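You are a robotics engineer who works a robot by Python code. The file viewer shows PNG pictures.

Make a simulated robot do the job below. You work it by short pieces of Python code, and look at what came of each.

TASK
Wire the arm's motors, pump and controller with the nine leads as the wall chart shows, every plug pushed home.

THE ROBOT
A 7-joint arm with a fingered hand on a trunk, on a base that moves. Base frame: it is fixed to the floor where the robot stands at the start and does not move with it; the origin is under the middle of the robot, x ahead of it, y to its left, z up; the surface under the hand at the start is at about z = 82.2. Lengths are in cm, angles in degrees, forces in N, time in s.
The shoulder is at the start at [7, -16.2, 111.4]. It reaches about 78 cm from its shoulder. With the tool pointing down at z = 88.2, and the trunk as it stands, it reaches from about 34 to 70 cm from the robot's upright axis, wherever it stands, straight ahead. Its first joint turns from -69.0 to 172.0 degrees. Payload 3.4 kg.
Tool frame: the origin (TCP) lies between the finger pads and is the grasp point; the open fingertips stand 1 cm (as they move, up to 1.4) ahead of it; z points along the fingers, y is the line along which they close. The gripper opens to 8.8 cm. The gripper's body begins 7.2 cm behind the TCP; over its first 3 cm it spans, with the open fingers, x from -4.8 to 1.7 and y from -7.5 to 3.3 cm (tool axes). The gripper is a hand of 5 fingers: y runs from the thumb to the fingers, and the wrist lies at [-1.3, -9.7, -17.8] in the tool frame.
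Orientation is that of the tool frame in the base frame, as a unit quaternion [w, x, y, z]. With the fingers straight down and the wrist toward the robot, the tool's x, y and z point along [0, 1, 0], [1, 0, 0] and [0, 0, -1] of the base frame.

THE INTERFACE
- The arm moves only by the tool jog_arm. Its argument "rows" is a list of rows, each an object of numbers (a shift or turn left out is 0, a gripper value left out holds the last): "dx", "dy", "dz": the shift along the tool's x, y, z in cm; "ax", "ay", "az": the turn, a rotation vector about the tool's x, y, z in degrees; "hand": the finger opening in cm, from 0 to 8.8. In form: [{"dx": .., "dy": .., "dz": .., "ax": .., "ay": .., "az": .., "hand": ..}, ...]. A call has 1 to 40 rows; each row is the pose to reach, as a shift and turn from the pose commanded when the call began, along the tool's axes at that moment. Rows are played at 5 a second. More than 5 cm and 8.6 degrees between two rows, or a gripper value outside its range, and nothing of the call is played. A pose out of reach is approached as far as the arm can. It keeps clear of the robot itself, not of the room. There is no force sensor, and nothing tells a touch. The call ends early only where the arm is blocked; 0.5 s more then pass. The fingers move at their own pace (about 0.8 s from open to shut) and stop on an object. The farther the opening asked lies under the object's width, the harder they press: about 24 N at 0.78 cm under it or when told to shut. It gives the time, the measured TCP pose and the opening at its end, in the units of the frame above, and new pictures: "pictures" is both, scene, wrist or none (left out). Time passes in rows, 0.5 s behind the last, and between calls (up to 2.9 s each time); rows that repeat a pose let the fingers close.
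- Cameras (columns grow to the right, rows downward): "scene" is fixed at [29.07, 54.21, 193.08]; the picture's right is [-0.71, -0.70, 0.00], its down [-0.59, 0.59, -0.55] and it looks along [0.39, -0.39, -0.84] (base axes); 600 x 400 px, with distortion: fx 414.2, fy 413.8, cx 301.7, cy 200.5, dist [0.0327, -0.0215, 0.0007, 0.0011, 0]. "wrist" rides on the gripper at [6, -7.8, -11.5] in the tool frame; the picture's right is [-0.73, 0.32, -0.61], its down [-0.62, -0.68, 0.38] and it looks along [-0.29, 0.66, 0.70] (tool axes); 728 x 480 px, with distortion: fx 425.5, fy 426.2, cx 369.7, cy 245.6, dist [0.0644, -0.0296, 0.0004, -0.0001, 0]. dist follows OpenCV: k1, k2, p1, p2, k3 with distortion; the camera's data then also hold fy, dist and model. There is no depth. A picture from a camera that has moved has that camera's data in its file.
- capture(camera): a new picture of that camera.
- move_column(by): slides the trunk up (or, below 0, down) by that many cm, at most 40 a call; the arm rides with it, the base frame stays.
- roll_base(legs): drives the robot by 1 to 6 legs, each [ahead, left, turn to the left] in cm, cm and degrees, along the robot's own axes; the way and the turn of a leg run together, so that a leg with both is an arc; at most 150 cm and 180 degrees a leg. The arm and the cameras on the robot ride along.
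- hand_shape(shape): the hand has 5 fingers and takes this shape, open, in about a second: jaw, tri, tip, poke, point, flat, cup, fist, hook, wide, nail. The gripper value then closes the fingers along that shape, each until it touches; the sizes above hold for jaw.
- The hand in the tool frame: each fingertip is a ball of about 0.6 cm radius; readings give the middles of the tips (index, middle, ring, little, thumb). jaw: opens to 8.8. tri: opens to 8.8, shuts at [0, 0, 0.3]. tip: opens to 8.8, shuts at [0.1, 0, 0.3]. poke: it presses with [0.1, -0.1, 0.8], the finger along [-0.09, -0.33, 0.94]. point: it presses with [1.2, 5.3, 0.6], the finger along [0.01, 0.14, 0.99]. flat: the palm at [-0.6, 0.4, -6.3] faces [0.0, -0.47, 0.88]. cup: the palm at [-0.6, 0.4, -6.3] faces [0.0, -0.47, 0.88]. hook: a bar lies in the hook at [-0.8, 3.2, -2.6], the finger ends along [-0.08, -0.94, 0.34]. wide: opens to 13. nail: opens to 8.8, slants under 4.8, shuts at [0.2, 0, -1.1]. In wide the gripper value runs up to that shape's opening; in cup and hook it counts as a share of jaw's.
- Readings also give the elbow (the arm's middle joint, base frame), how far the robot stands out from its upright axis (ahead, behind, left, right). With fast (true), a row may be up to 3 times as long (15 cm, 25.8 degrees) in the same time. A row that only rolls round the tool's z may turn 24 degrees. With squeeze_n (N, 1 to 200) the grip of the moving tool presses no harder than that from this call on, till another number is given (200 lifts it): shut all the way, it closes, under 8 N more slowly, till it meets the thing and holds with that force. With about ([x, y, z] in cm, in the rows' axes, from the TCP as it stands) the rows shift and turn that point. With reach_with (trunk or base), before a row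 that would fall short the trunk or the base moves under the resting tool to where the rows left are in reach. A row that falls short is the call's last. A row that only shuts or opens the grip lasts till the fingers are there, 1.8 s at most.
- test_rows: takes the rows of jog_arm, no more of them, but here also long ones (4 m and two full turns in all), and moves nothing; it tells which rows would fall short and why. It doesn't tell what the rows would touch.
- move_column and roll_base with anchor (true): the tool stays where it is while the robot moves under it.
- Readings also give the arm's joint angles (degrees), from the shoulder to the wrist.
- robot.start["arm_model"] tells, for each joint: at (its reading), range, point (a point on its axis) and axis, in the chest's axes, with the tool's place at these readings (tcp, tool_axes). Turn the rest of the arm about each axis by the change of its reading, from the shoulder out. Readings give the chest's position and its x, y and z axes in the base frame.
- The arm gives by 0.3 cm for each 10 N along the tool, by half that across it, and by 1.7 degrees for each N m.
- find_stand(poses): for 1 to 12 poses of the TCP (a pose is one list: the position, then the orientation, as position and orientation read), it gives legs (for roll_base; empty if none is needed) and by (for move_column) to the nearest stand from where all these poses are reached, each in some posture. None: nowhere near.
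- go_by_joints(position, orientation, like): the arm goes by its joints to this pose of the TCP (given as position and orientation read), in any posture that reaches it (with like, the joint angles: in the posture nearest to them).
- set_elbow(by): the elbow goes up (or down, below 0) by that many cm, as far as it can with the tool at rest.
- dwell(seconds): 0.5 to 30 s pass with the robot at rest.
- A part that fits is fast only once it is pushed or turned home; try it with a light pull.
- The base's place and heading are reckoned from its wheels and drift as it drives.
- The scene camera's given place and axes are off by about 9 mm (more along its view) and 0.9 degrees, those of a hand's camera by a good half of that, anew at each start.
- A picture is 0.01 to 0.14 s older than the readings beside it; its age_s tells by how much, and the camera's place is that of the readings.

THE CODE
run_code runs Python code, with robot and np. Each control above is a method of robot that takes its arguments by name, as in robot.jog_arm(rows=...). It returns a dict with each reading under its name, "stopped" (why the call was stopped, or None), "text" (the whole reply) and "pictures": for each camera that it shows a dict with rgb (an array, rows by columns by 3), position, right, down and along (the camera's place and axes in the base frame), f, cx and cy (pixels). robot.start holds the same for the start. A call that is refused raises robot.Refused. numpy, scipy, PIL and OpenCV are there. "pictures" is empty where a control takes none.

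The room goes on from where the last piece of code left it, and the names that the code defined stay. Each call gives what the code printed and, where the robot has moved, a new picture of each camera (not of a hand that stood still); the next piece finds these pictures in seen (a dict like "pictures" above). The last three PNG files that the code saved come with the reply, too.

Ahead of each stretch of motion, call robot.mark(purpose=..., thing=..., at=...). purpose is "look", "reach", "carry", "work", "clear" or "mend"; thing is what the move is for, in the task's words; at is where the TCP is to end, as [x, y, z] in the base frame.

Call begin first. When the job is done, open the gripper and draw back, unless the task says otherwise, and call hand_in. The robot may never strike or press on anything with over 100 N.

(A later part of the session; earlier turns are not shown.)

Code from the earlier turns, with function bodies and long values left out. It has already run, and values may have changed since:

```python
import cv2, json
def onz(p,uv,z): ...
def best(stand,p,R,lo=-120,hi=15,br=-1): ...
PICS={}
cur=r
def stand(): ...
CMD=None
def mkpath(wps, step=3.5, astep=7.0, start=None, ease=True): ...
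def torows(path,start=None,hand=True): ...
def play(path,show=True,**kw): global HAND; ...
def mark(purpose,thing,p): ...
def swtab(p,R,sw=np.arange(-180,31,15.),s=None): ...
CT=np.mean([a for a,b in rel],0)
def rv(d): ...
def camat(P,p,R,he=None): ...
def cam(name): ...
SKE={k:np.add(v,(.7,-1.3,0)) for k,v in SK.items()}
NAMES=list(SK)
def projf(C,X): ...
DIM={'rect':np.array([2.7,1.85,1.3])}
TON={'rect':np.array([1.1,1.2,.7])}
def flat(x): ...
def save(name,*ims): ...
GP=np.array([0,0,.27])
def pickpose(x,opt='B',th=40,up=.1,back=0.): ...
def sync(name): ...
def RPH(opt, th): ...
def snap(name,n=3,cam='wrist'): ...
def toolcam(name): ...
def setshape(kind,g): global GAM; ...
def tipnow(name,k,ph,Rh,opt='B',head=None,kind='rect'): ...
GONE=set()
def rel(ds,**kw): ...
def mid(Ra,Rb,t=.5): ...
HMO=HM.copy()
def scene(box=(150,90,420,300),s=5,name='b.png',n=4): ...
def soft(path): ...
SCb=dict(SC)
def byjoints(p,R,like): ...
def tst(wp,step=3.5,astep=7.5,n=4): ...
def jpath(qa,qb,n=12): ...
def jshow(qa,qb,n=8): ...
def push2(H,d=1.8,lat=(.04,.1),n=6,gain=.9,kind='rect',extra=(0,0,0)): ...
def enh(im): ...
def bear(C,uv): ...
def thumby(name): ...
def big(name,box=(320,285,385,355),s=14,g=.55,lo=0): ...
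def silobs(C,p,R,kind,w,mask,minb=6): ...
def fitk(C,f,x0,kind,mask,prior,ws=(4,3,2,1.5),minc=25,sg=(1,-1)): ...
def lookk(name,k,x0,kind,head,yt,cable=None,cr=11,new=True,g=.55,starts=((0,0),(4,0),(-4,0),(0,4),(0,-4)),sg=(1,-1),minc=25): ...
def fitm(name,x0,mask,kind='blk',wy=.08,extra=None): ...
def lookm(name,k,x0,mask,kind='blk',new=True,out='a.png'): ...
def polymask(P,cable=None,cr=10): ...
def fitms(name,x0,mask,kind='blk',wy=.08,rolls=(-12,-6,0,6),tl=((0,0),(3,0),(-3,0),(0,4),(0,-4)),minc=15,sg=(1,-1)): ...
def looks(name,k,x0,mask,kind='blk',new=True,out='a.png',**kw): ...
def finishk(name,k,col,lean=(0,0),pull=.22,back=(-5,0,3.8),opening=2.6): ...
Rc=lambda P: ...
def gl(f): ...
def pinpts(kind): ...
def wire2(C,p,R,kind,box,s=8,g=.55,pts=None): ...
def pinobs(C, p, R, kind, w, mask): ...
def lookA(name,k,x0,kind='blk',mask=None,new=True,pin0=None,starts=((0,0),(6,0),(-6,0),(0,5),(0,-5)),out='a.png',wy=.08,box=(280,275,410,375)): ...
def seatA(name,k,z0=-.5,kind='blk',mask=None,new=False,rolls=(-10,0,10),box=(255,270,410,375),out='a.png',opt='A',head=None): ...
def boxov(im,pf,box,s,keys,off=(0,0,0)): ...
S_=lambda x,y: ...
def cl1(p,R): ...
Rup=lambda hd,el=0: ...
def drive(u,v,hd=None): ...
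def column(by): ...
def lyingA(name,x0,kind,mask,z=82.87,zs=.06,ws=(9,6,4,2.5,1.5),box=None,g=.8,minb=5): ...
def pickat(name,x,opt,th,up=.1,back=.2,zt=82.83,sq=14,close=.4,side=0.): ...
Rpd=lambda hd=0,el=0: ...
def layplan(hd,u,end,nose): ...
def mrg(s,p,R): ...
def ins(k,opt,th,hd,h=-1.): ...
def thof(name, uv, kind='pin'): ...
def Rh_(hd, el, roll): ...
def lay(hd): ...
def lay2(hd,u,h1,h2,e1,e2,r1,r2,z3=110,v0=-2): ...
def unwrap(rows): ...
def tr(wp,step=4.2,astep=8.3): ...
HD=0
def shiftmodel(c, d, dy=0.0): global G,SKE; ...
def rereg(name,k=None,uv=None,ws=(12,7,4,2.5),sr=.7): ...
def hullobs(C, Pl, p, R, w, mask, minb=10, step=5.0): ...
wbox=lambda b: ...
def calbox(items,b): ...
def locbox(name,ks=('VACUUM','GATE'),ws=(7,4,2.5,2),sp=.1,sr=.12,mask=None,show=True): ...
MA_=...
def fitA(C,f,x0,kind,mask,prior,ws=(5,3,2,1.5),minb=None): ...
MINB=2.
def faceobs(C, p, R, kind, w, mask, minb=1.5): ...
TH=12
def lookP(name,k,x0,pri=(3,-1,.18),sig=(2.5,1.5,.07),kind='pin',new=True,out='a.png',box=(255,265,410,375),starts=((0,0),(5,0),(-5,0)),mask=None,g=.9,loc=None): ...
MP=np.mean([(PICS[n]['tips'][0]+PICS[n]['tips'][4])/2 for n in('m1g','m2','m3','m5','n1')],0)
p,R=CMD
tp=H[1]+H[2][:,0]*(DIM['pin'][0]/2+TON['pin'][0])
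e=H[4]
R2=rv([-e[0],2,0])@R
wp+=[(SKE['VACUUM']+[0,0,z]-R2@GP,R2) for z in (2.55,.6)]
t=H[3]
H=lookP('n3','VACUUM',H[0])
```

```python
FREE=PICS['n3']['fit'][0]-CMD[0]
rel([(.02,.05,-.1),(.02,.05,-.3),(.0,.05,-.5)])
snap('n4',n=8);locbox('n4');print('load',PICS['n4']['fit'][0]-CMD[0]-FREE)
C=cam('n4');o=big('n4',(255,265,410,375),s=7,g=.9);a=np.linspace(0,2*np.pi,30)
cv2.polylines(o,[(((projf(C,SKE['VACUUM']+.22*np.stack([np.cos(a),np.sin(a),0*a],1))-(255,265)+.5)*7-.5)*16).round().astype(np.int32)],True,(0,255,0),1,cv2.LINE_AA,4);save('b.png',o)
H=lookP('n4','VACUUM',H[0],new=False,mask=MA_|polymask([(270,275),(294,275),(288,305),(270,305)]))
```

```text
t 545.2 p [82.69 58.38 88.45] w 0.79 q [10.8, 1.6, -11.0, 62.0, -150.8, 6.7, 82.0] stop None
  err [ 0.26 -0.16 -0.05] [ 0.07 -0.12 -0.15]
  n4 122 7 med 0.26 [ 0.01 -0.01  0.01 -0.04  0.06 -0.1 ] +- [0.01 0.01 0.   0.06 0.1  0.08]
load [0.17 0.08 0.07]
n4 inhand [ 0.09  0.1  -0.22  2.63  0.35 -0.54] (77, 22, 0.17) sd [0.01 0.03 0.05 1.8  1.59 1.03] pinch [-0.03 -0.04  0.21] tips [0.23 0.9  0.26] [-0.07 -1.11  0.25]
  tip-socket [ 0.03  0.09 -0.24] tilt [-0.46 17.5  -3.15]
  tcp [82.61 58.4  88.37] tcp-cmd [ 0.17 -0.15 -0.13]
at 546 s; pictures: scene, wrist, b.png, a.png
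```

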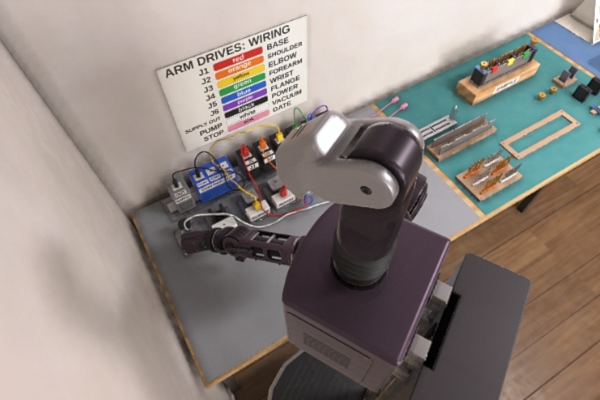

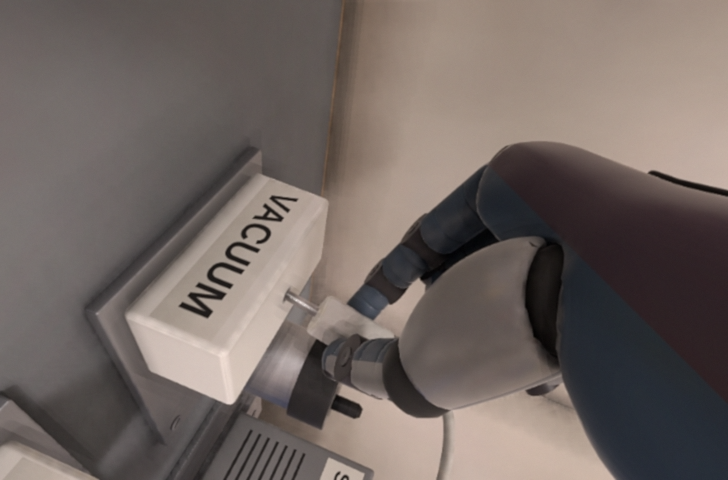

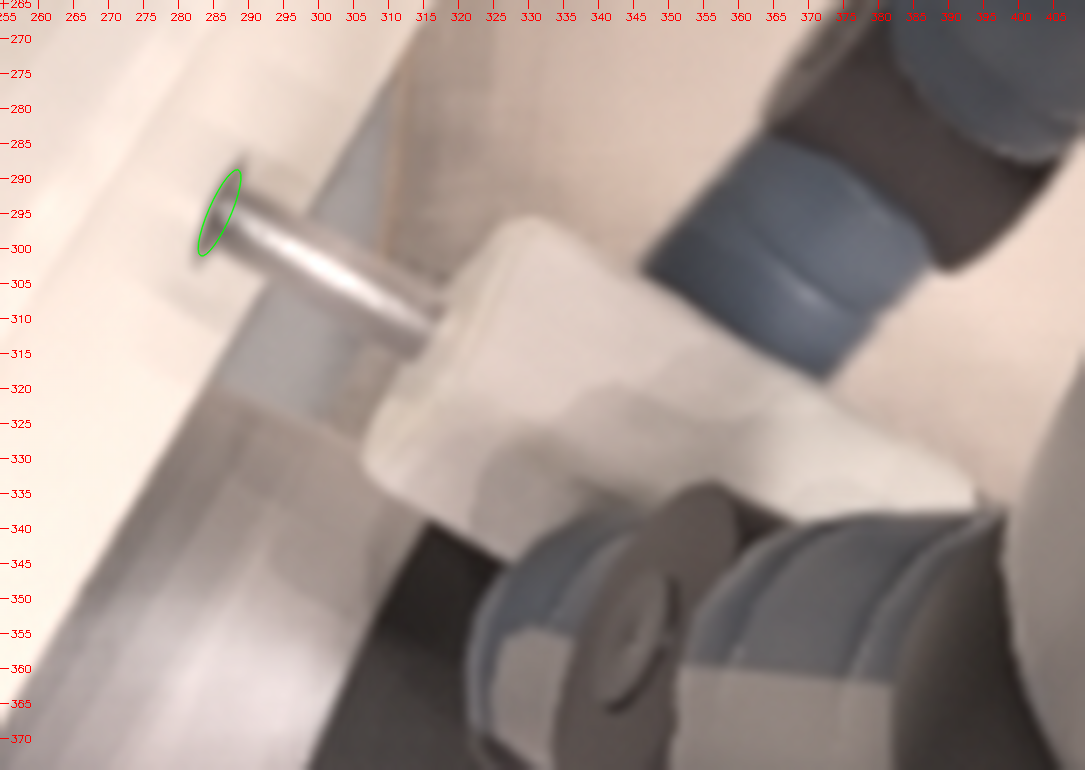

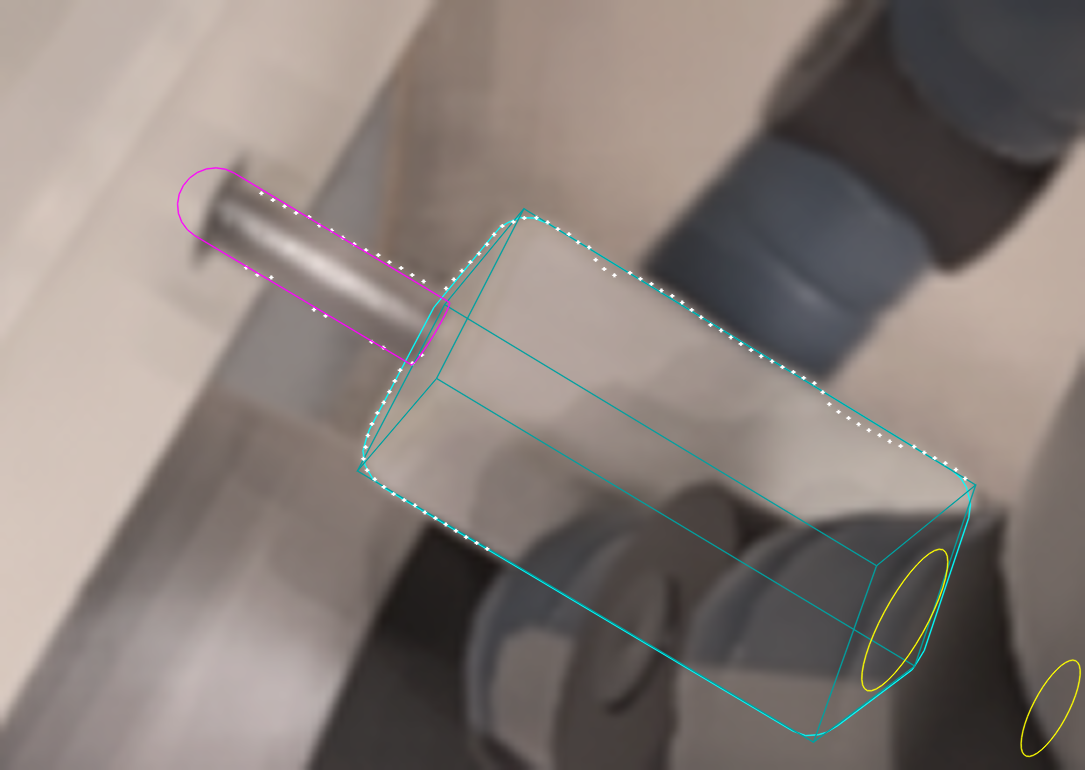

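```python
def upright(name,k,H,down=.15,n=4,gain=1.,extra=(0,0,0)):
    p,R=PICS[name]['fit'];T=PICS[name]['tips'];m=p+R@(MP if MP is not None else (T[0]+T[4])/2);e=-H[4]*gain;e[2]=0;a=SKE[k]+[0,0,-.1]
    return [a+rv(e*t)@(m-a)-m+[0,0,-down*t]+np.array(extra)*t for t in np.arange(1,n+1)/n]
ds=upright('n4','VACUUM',H,.15,extra=(0,-.04,0));print(ds[-1]);rel(ds)
def seatP(name,k,z0,**kw):
    snap(name,n=8);locbox(name);return seatA(name,k,z0=z0,kind='pin',box=(255,265,410,375),**kw)
_sil=silobs
def silobs(C,p,R,kind,w,mask,minb=6): return _sil(C,p,R,kind,w,mask,min(minb,MINB) if kind=='pin' else minb)
H=seatP('n5','VACUUM',(-.3,-.5),rolls=(-4,));save('b.png',big('n5',(255,265,410,375),s=7,g=.9))
```

```text
[-0.82 -0.06 -0.06]
t 547.0 p [81.73 58.41 88.34] w 0.89 q [8.8, -0.6, -7.9, 64.1, -145.5, 8.1, 72.9] stop None
  err [ 0.11 -0.08 -0.1 ] [ 0.06 -0.06 -0.14]
  n5 125 4 med 0.19 [ 0.02 -0.04  0.04 -0.03 -0.12 -0.2 ] +- [0.01 0.01 0.   0.05 0.09 0.07]
n5 VACUUM axis,depth,tilt [-0.01  0.02 -0.25 -2.58 -0.05 -3.08] 73 0.19 tips in plug [-0.   -1.02  0.26] [-0.06  1.06 -0.02] load [0.1  0.2  0.11]
at 547 s; pictures: scene, wrist, a.png, b.png
```

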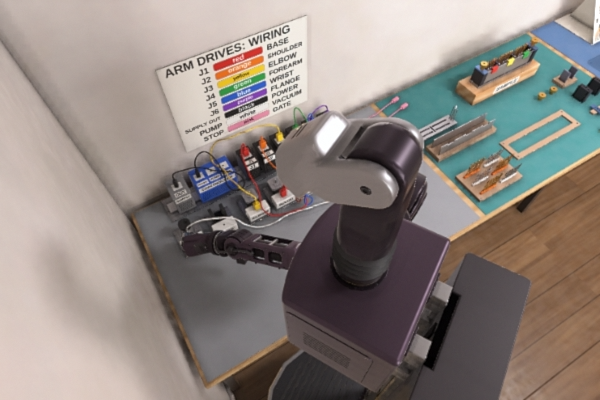

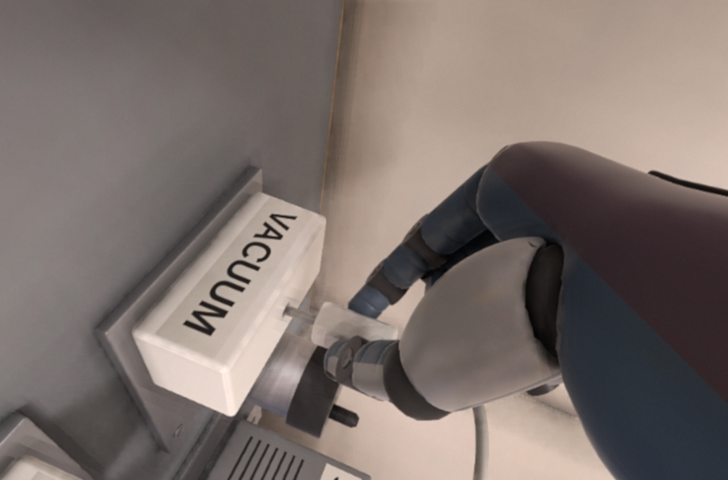

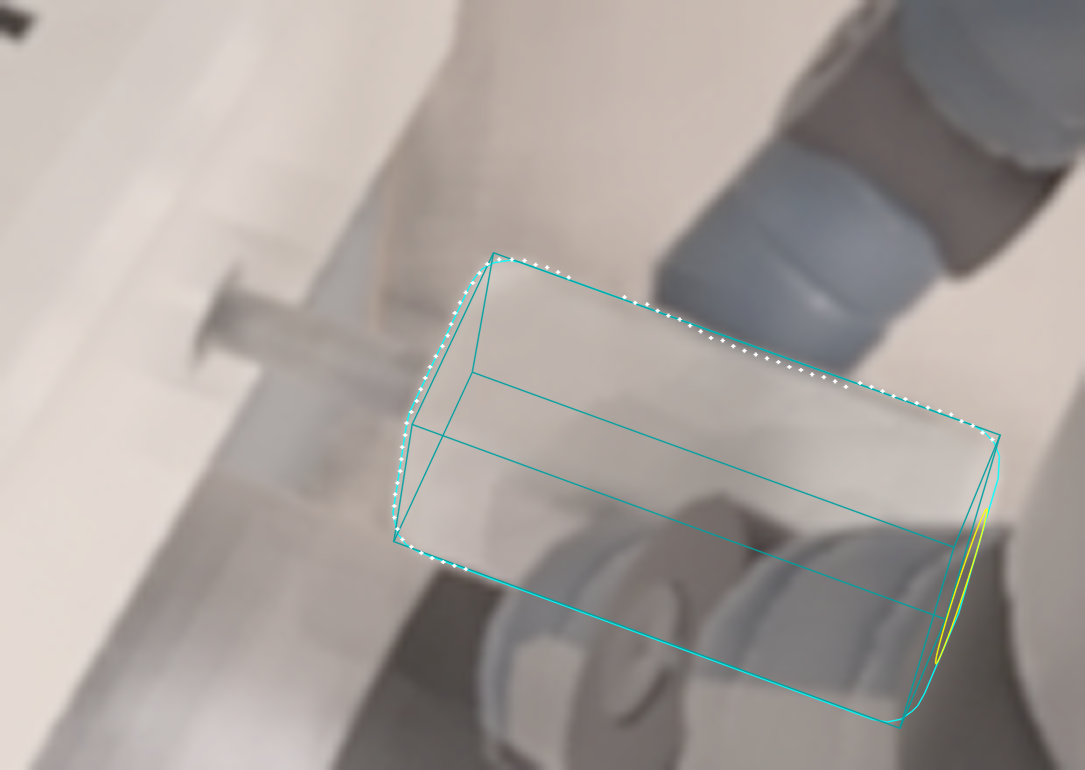

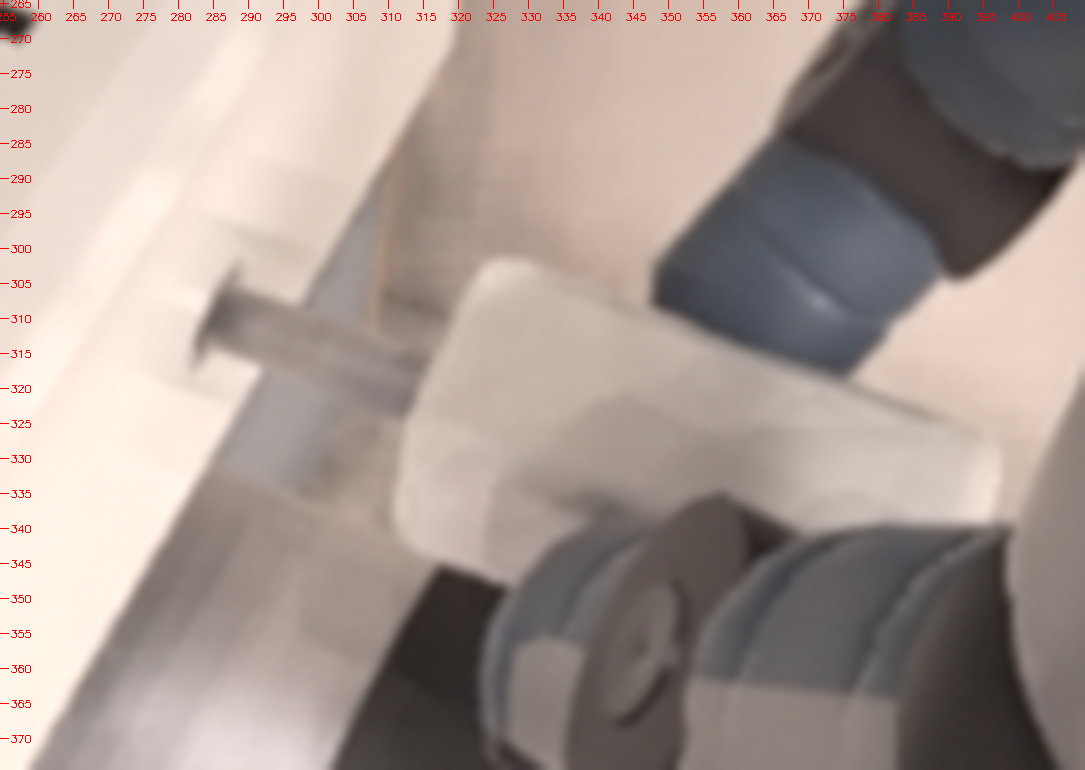

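```python
push2(H,.9,lat=(0.0,-.1),n=5,kind='pin',gain=.9)
MA_=polymask([(320,372),(324,348),(334,338),(346,333),(360,326),(374,331),(398,335),(402,330),(412,295),(460,250),(460,420),(312,420)])
H=seatP('n6','VACUUM',(-.4,-.7,-1.),rolls=(-4,3))
```

```text
t 548.4 p [81.73 58.19 87.72] w 0.62 q [10.1, 3.4, -14.8, 60.7, -139.1, 2.3, 75.2] stop None
  err [ 0.11 -0.08  0.17] [ 0.09 -0.29 -0.27]
  n6 100 0 med 0.17 [-0.12  0.08  0.03 -0.08 -0.31 -0.05] +- [0.01 0.01 0.   0.05 0.09 0.09]
n6 VACUUM axis,depth,tilt [-0.02  0.03 -0.79 -0.9  -2.32 -9.48] 65 0.18 tips in plug [ 0.11 -0.91  0.4 ] [0.05 0.93 0.14] load [-0.03  0.27  0.33]
at 548 s; pictures: scene, wrist, a.png
```

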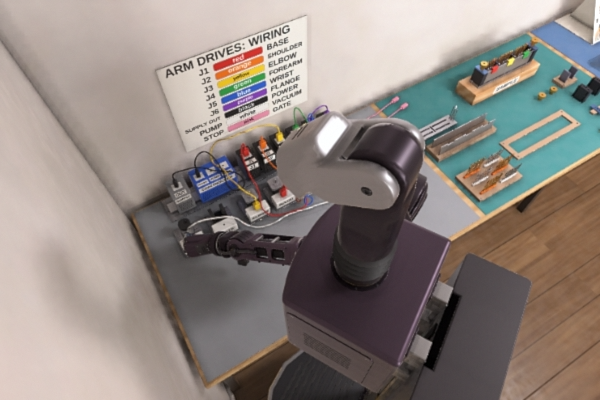

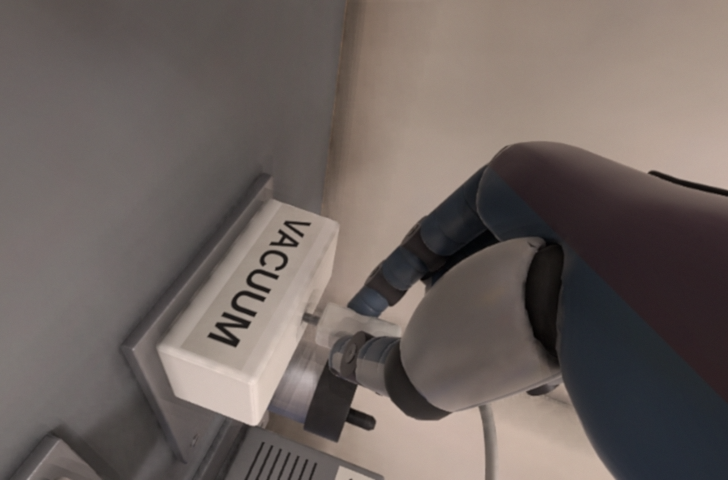

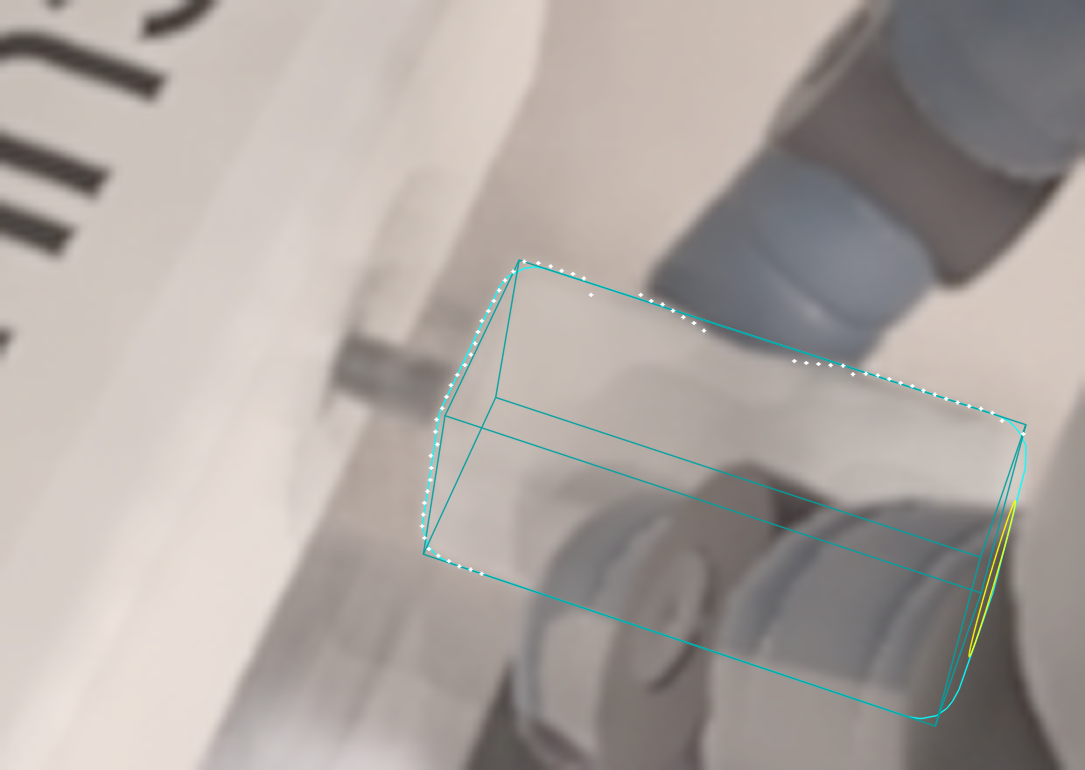

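```python
push2(H,1.15,lat=(0.04,-.07),n=5,kind='pin',gain=.7)
H=seatP('n7','VACUUM',(-1.1,-1.4),rolls=(-12,-4));save('b.png',big('n7',(255,265,410,375),s=7,g=1.1))
```

```text
t 549.8 p [81.75 58.33 86.84] w 0.62 q [12.1, 5.5, -19.2, 57.2, -135.4, -0.4, 77.3] stop None
  err [0.   0.17 0.43] [ 0.45 -0.8  -0.14]
  n7 85 0 med 0.24 [-0.07 -0.04  0.03  0.01 -0.42 -0.08] +- [0.01 0.01 0.   0.06 0.1  0.11]
n7 VACUUM axis,depth,tilt [-0.02  0.03 -1.41 -1.75 -0.39  1.56] 57 0.18 tips in plug [ 0.26 -0.92  0.23] [0.16 0.89 0.24] load [-0.08  0.33  0.68]
at 550 s; pictures: scene, wrist, a.png, b.png
```

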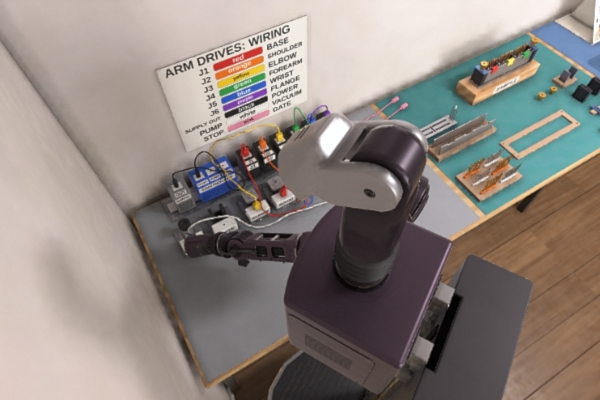

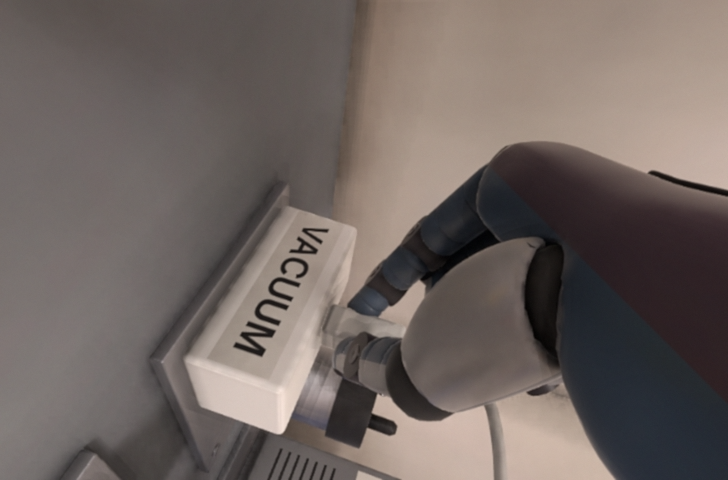

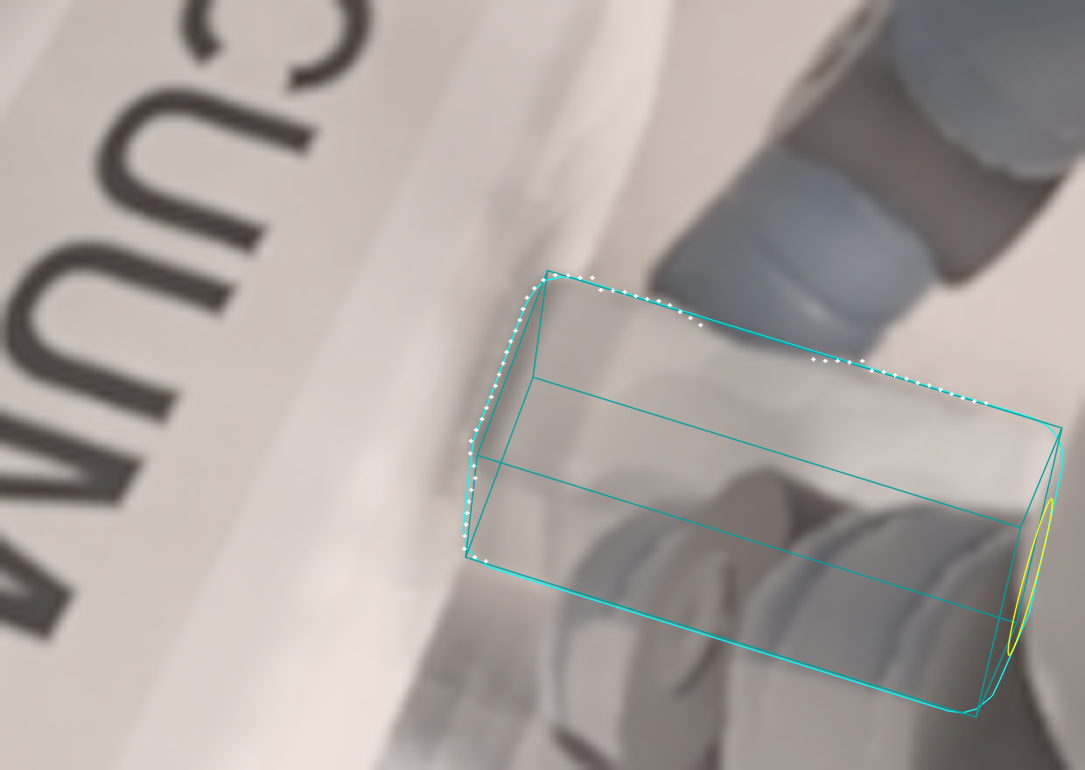

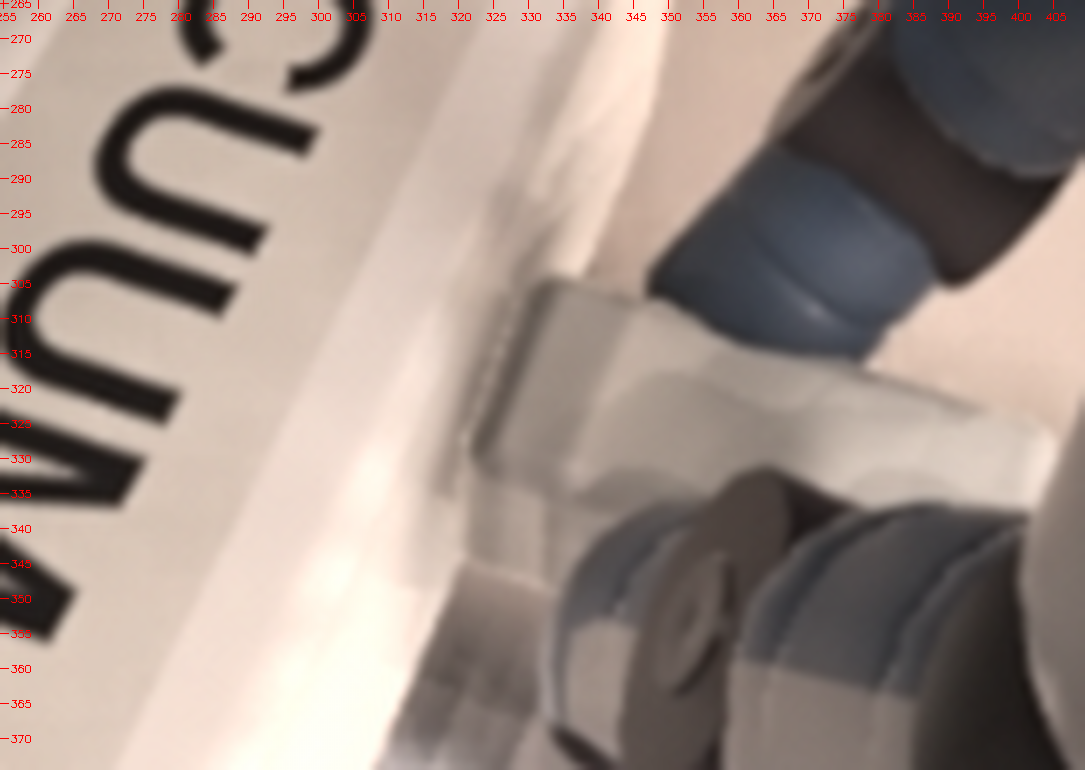

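```python
p2,R2,back=finishk('n7','VACUUM','white',pull=.25,back=(-6,0,4))
H2=seatP('n8','VACUUM',(-1.4,),rolls=(-6,2),out=None)
if H2[0][2]<-1.33:
    op=2.5;mark('clear','white lead plug',p2+back)
    play([(p2,R2,op),(p2+back*[.2,.2,.1],R2,op),(p2+back*.55,R2,op),(p2+back*.9,R2,op),(p2+back,R2,op)]);GONE.add('VACUUM')
    snap('n8z',n=8);uv=projf(cam('n8z'),SKE['VACUUM']+[[0,0,0],[0,0,3]]);locbox('n8z',mask=polymask([(0,0),(1,1),(0,1)],uv,26));u0=uv[0].astype(int)
    H2=seatA('n8z','VACUUM',z0=(-1.4,),kind='pin',mask=HMO,box=(u0[0]-40,u0[1]-45,u0[0]+100,u0[1]+65))
    scene((170,150,380,300),5,'b.png')
```

```text
t 550.8 p [81.82 58.31 87.16] w 0.59 q [10.6, 3.2, -14.3, 60.0, -137.7, 3.7, 74.8] stop None
  err [ 0.17 -0.18 -0.33] [-0.2  -0.   -0.31]
  pull raw [ 0.17 -0.18 -0.33]
  n8 97 0 med 0.35 [-0.04  0.04  0.05 -0.07 -0.31 -0.1 ] +- [0.01 0.01 0.   0.06 0.1  0.08]
n8 VACUUM axis,depth,tilt [-0.01  0.02 -1.4  -2.31 -0.53 -3.63] 73 0.25 tips in plug [-0.   -0.94  0.21] [0.06 0.96 0.25] load [ 0.03  0.13 -0.1 ]
t 552.8 p [75.89 58.54 91.11] w 2.81 q [-3.1, -5.9, -4.7, 83.7, -157.8, 16.5, 81.2] stop None
  err [ 0.23  0.05 -0.38] [-0.15 -0.1  -0.15]
  n8z 81 0 med 0.15 [ 0.04 -0.    0.09  0.03 -0.08 -0.12] +- [0.02 0.02 0.01 0.07 0.1  0.11]
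n8z VACUUM axis,depth,tilt [-0.01  0.02 -1.42 -0.83 -0.   -0.14] 116 0.1 tips in plug [-4.16 -2.05  5.98] [-4.04  1.75  6.16] load [ 0.23  0.23 -0.03]
at 553 s; pictures: scene, wrist, a.png, b.png
```

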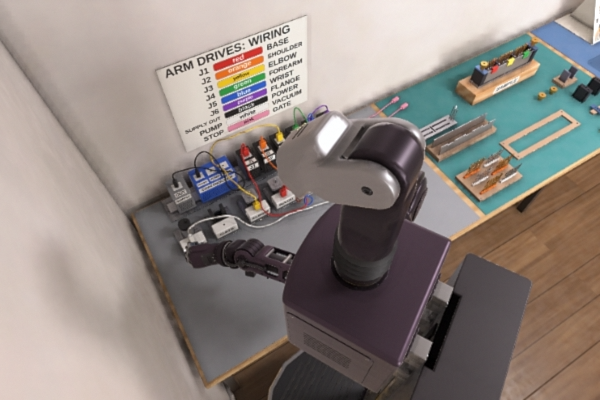

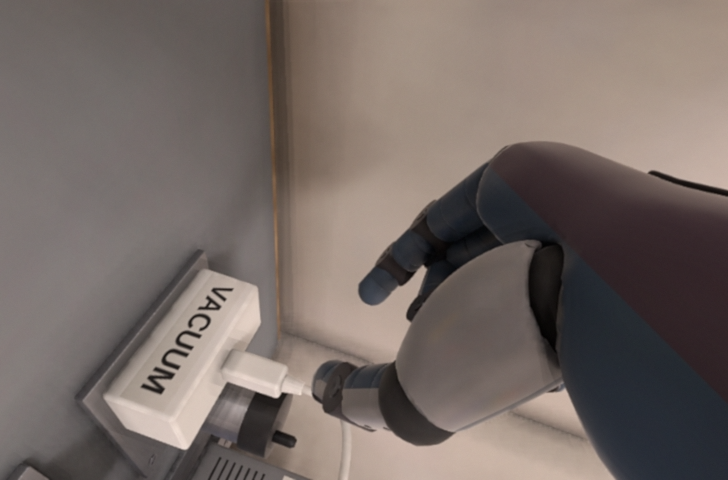

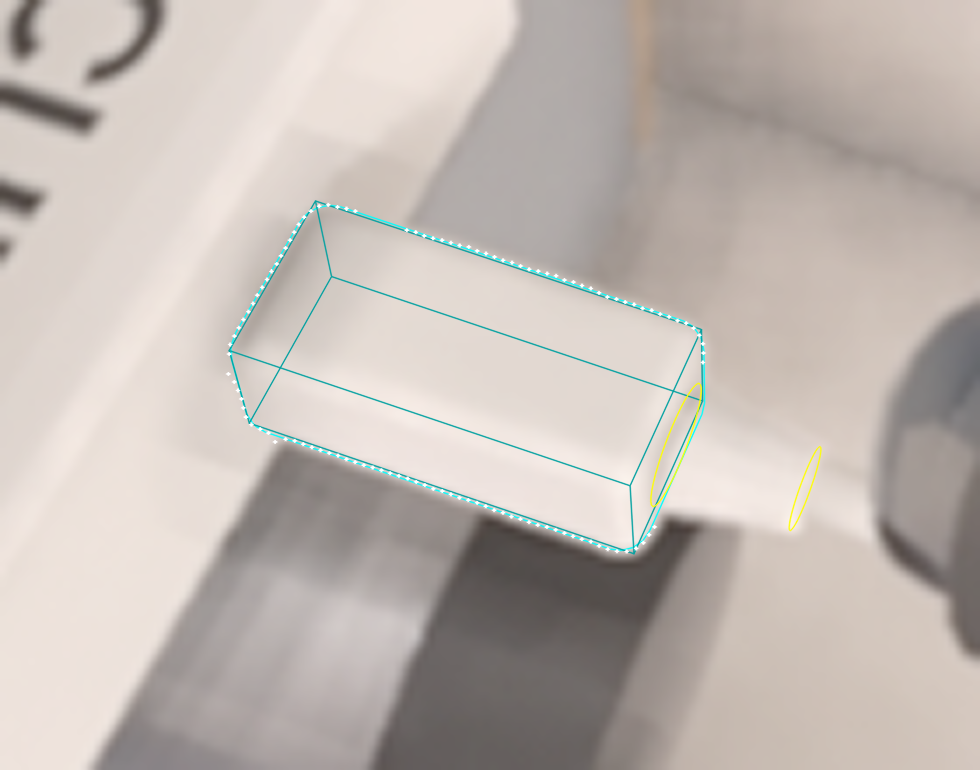

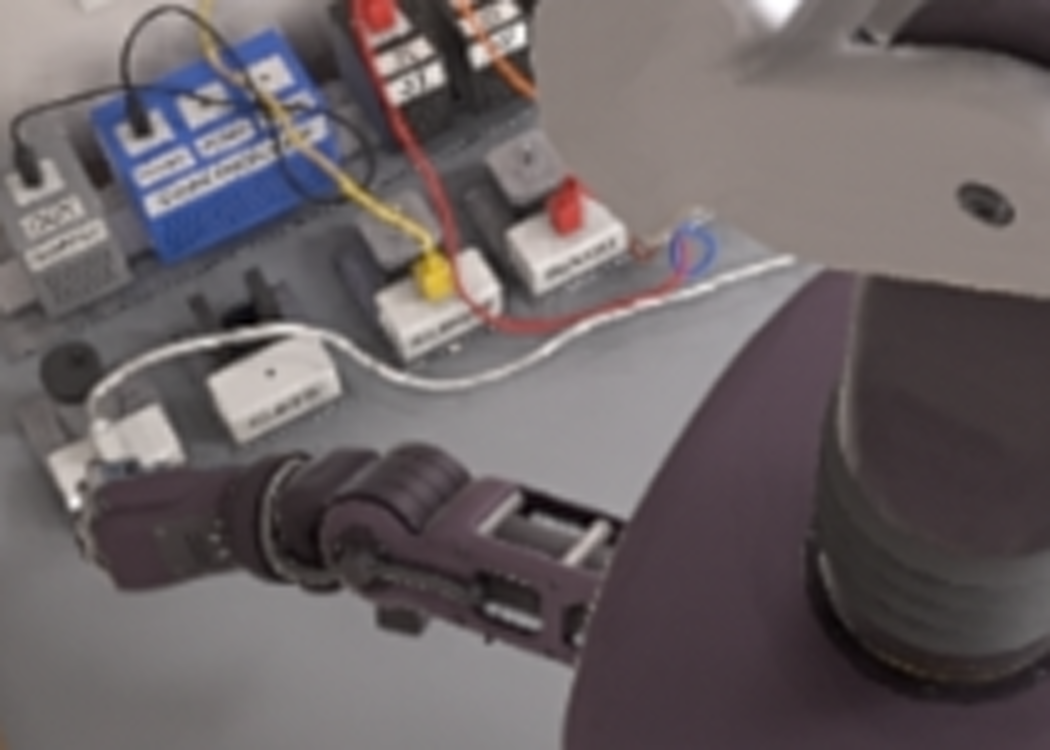

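```python
print([onz(SCb,uv,82.5).round(1).tolist() for uv in ((290,212),(310,207),(328,202))]);sync('n8z');TH=40
xt=np.array([71.5,7,82.87,-95]);pp,Rp=pickpose(xt,'B',40,.1,.3);swtab(pp,Rp,sw=np.arange(-120,46,15.))
for hd in (10,25):
    print('PUMP',hd);swtab(*ins('PUMP','B',40,hd),sw=np.arange(-75,46,15.))
pa,Ra=CMD;wp=[(np.array([70,48,96.]),mid(Ra,Rp,.2)),(np.array([68,25,95.]),mid(Ra,Rp,.7)),(pp+[-1,2,7],Rp),(pp,Rp)];tst(wp,n=3)
```

```text
[[74.7, 29.9, 82.5], [73.1, 23.7, 82.5], [71.7, 17.8, 82.5]]
-120.0 ez 120 [ -5.  56. -51.  77. -11. -64.  85.] 17 [169.  64. -95.] -5
-105.0 ez 118 [-14.  50. -31.  77. -17. -61.  74.] 20 [ 163.   61. -106.] 1
-90.0 ez 116 [-19.  42. -15.  77. -23. -58.  63.] 23 [ 157.   58. -117.] 7
-75.0 ez 114 [-21.  34.  -2.  77. -28. -53.  52.] 28 [ 152.   53. -128.] 12
-60.0 ez 112 [-20.  25.  10.  77. -32. -48.  41.] 33 [ 148.   48. -139.] 16
-45.0 ez 110 [-18.  17.  21.  77. -35. -43.  29.] 38 [ 145.   43. -151.] 19
-30.0 ez 109 [-14.   9.  33.  77. -37. -37.  17.] 32 [ 143.   37. -163.] 9
-15.0 ez 108 [ -8.   3.  45.  77. -36. -31.   2.] 26 [ 144.   31. -178.] -6
0.0 ez 108 [ -2.  -3.  57.  77. -32. -26. -15.] 20 [148.  26. 165.] 7
15.0 ez 108 [  6.  -7.  70.  77. -22. -21. -38.] 16 [158.  21. 142.] 6
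30.0 ez 109 [ 14.  -9.  83.  77.  -6. -19. -67.] 14 [174.  19. 113.] -10
45.0 ez 110 [ 23.  -9.  97.  77.  13. -19. -98.] 14 [-167.   19.   82.] -3
PUMP 10
-75.0 ez 120 [ 50.  10. -74.  18.  -3. -59. 178.] -6 [177.  59.  -2.] -13
-60.0 ez 119 [ 48.   9. -58.  18. -17. -59. 175.] -3 [163.  59.  -5.] 1
-45.0 ez 119 [ 46.   7. -43.  18. -30. -58. 172.] 0 [150.  58.  -8.] 14
-30.0 ez 119 [ 45.   6. -28.  18. -43. -56. 170.] 2 [137.  56. -10.] 16
-15.0 ez 119 [ 44.   4. -13.  18. -57. -54. 168.] 4 [123.  54. -12.] 16
0.0 ez 119 [ 44.   1.   1.  18. -71. -52. 166.] 6 [109.  52. -14.] 16
15.0 ez 119 [ 44.  -1.  16.  18. -85. -50. 165.] 7 [ 95.  50. -15.] 16
30.0 ez 119 [  45.   -3.   31.   18. -100.  -47.  166.] 6 [ 80.  47. -14.] 16
45.0 ez 119 [  47.   -4.   46.   18. -116.  -45.  167.] 5 [ 64.  45. -13.] 16
PUMP 25
-75.0 ez 118 [ 43.  24. -69.  45. -11. -58. 171.] 1 [169.  58.  -9.] -5
-60.0 ez 117 [ 38.  22. -53.  45. -21. -56. 164.] 8 [159.  56. -16.] 5
-45.0 ez 115 [ 34.  18. -37.  45. -31. -53. 157.] 15 [149.  53. -23.] 15
-30.0 ez 114 [ 31.  14. -23.  45. -40. -50. 151.] 21 [140.  50. -29.] 24
-15.0 ez 114 [ 30.   9.  -8.  45. -50. -45. 145.] 27 [130.  45. -35.] 32
0.0 ez 114 [ 30.   3.   6.  45. -60. -40. 140.] 26 [120.  40. -40.] 26
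15.0 ez 114 [ 31.  -2.  20.  45. -70. -35. 135.] 21 [110.  35. -45.] 21
30.0 ez 114 [ 33.  -6.  34.  45. -81. -29. 133.] 17 [ 99.  29. -47.] 17
45.0 ez 115 [ 37. -10.  49.  45. -95. -23. 132.] 13 [ 85.  23. -48.] 13
sim: 20 rows worst 4.08 10.07 min margin 0.0 max step 40.0 end [  32.   -6.  111.   76. -153.   23.   54.] 61
clear: {'table': (1.6, 'thb2', 19)}
would fall short: row 2, 3, 4, 5, 6, 7, 8, 9, 10, 11, 12, 13, 14, 15, 16, 17, 18, 19, 20 (row 2: the arm would meet the robot's body; short by 1.6 cm and 2.0 degrees; another posture of the arm reaches the last pose; with reach_with the robot looks for a place from which the rows are in reach)
  best margins [47, 40, 32, 28, 25, 24, 26, 30, 29, 35]
   [  -8.  -11.    0.   91. -158.   20.   78.] 19
   [ -19.  -23.   10.  109. -159.   25.   72.] 37
   [ -26.  -23.   17.  115. -160.   21.   84.] 33
   [ -26.  -23.   33.  115. -149.   20.   89.] 9
   [ -12.  -23.   60.  108. -142.   27.   86.] 1
   [  38.  -18.  111.  104. -162.   39.   62.] 63
   [  36.   -9.  114.   85. -158.   28.   56.] 65
at 553 s; pictures: scene, wrist
```

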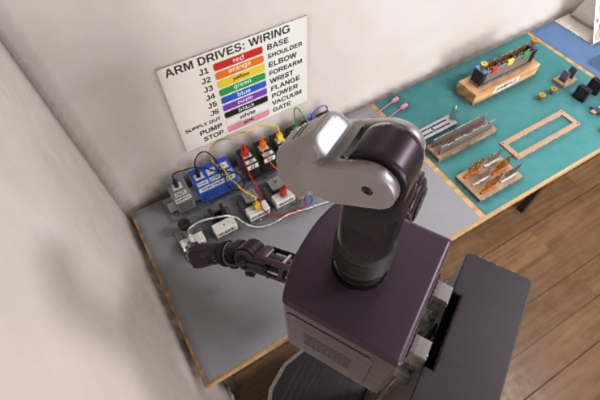

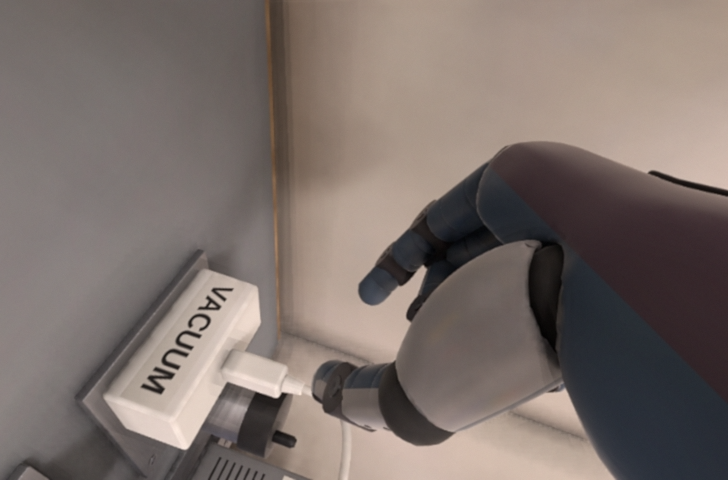

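```python
xt=np.array([72.3,11,82.87,-102]);pp,Rp=pickpose(xt,'B',40,.1,.3)
ph9=pp+[-1.5,1.0,8]
for sw in (-75,-55,-35):
    m,qb,_=best(stand(),ph9,Rp,lo=sw,hi=sw);print(sw,round(m),qb.round())
m,qb,_=best(stand(),ph9,Rp,lo=-55,hi=-55);jshow(np.array(cur['joint angles']),qb,8)
C=camat(PICS['n8z'],ph9,Rp);print(projf(C,np.array([xt[:3],xt[:3]+[0,5,0],xt[:3]-[0,5,0]])))
```

```text
-75 -1 [-23.  43.  -8. 101. -16. -82.  54.]
-55 5 [-23.  28.   6. 101. -25. -76.  39.]
-35 13 [-20.  14.  19. 101. -31. -68.  23.]
[75.8 58.6 91.3] z [ 0.85  0.01 -0.52] y [0.01 1.   0.04]
[78.3 54.1 93.7] z [ 0.89 -0.03 -0.45] y [0.15 0.97 0.22]
[80.5 48.  95.7] z [ 0.9  -0.14 -0.41] y [0.31 0.88 0.37]
[82.  40.8 97. ] z [ 0.86 -0.3  -0.41] y [0.48 0.74 0.47]
[82.3 33.2 97.1] z [ 0.76 -0.45 -0.46] y [0.64 0.56 0.52]
[81.2 25.9 96.2] z [ 0.6  -0.58 -0.55] y [0.79 0.36 0.5 ]
[78.9 19.8 94.5] z [ 0.39 -0.66 -0.65] y [0.9  0.14 0.4 ]
[75.3 15.2 92.7] z [ 0.14 -0.67 -0.73] y [ 0.97 -0.06  0.23]
[70.8 12.3 91.2] z [-0.14 -0.63 -0.77] y [ 0.98 -0.21 -0.  ]
clear: {}
[[207.14 281.71]
 [130.99 211.09]
 [256.49 328.01]]
at 553 s; pictures: none, as the robot has not moved
```

```python
ph9=pp+[-2.5,.5,7.5];m,qb,_=best(stand(),ph9,Rp,lo=-30,hi=-30);print(m,qb.round());o=jpath(np.array(cur['joint angles']),qb,8);print([a.round().tolist() for a,b,q in o])
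mark('reach','second white lead plug',pp)
r=byjoints(ph9,Rp,qb);snap('o1',n=6);locbox('o1',ks=NAMES[2:8])
```

```text
16.86401510435691 [-20.  10.  24. 101. -33. -64.  19.]
[[76.0, 59.0, 91.0], [79.0, 54.0, 94.0], [81.0, 48.0, 96.0], [82.0, 41.0, 97.0], [82.0, 33.0, 97.0], [81.0, 25.0, 96.0], [78.0, 19.0, 95.0], [74.0, 14.0, 93.0], [70.0, 12.0, 91.0]]
t 556.4 p [69.92 11.87 90.64] w 2.81 q [-19.2, 8.2, 24.3, 101.5, -33.9, -63.7, 17.8] stop None
  err [ 0.02 -0.1  -0.04] 0.17875775893346815
  o1 119 46 med 0.07 [-0.11 -0.01  0.02  0.04  0.1  -0.06] +- [0.01 0.01 0.02 0.05 0.06 0.04]
at 556 s; pictures: scene, wrist
```

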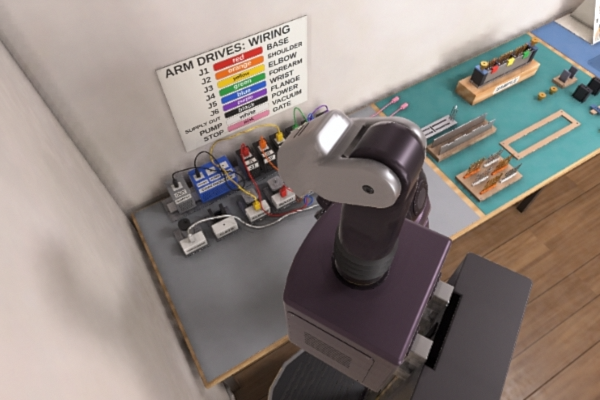

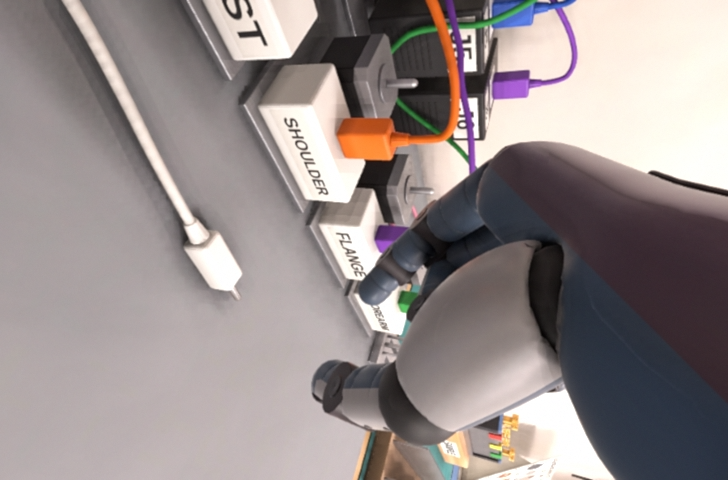

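```python
C=cam('o1');a,b=onz(C,(196,234),82.87),onz(C,(239,299),82.87);nose=np.degrees(np.arctan2(*(b-a)[1::-1]));x0=np.r_[onz(C,(213,262),82.87),nose];print(x0)
xt=lyingA('o1',x0,'pin',polymask([(0,0),(1,1),(0,1)],[(180,205),(198,236)],12),g=1.1)
for th in (36,42):
    pp,Rp=pickpose(xt,'B',th,.1,.4);cl1(pp,Rp)
# the cables over the controller, from the scene camera and the earlier wrist pictures
save('b.png',np.hstack([PICS['l3']['rgb'][240:480,0:364],PICS['l5']['rgb'][240:480,0:364]]))
scene((170,135,270,235),10,'c.png',n=8)
```

```text
[ 71.82  11.24  82.87 -99.48]
o1 lying [  71.94   11.18   82.81 -100.8 ] (118, 15, 0.18) [0.02 0.04 0.04 0.23]
clear: {'table': (1.6, 'thb2', 0), 'boxes': (2.3, 'idx', 0)}
clear: {'table': (1.4, 'thb2', 0), 'boxes': (2.3, 'idx', 0)}
at 556 s; pictures: a.png, b.png, c.png
```

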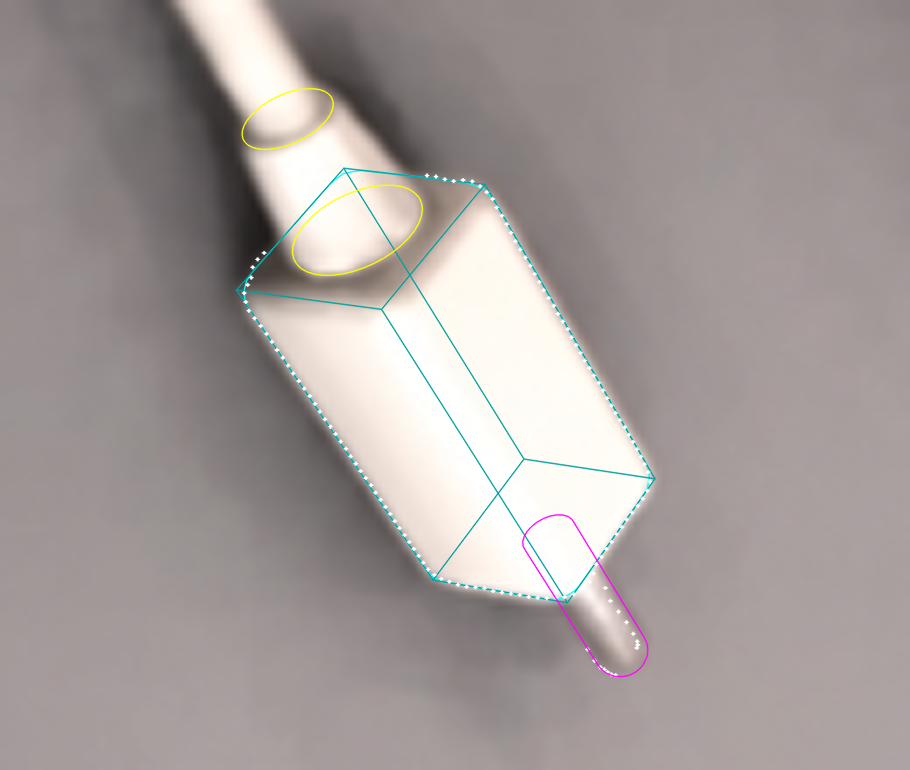

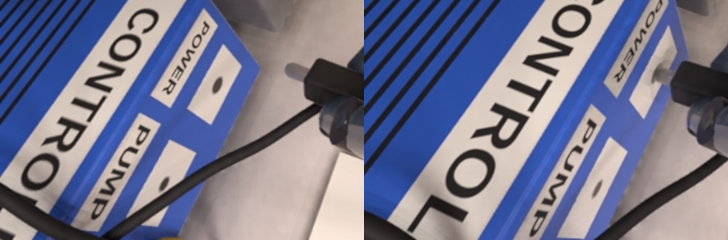

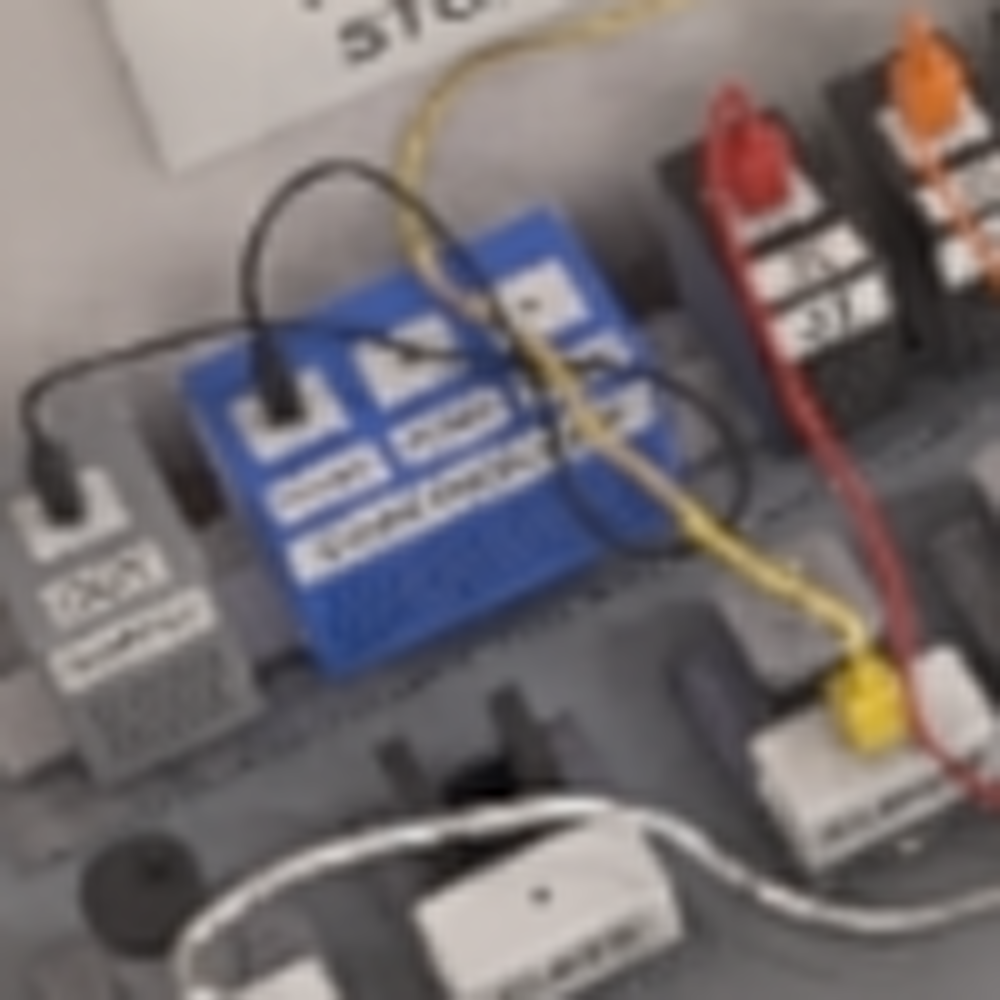

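```python
TH=41;sync('o1');C=cam('o1');d=xt[:3]-C['position'];xq=xt.copy();xq[:3]+=d*(82.85-xt[2])/d[2];pp,Rp=pickpose(xq,'B',TH,.04,.35)
path=soft(mkpath([(pp+[-.3,.1,3],Rp,2.4),(pp+[0,0,.8],Rp),(pp,Rp)],2.2,6));print(robot.test_rows(rows=torows(path,hand=False))['text'].split('\n')[0])
play(path);snap('o2',n=5);locbox('o2',ks=NAMES[4:8]);P=PICS['o2'];p,R=P['fit'];pf,Rf=flat(xq);print([Rf.T@(p+R@t-pf) for t in P['tips'][[0,4]]])
save('a.png',wire2(cam('o2'),pf,Rf,'pin',(290,260,420,390),g=1.1))
```

```text
every row is in reach
t 558.2 p [72.21 11.88 83.16] w 2.48 q [-12.4, 12.5, 17.7, 77.3, -42.1, -53.0, 33.7] stop None
  err [0.19 0.14 0.07] [-0.04 -0.25  0.17]
  o2 85 38 med 0.16 [-0.16 -0.01  0.02  0.03  0.13 -0.02] +- [0.02 0.02 0.02 0.05 0.06 0.04]
[array([-0.49,  1.81,  0.13]), array([-0.62, -1.91,  0.19])]
at 558 s; pictures: scene, wrist, a.png
```

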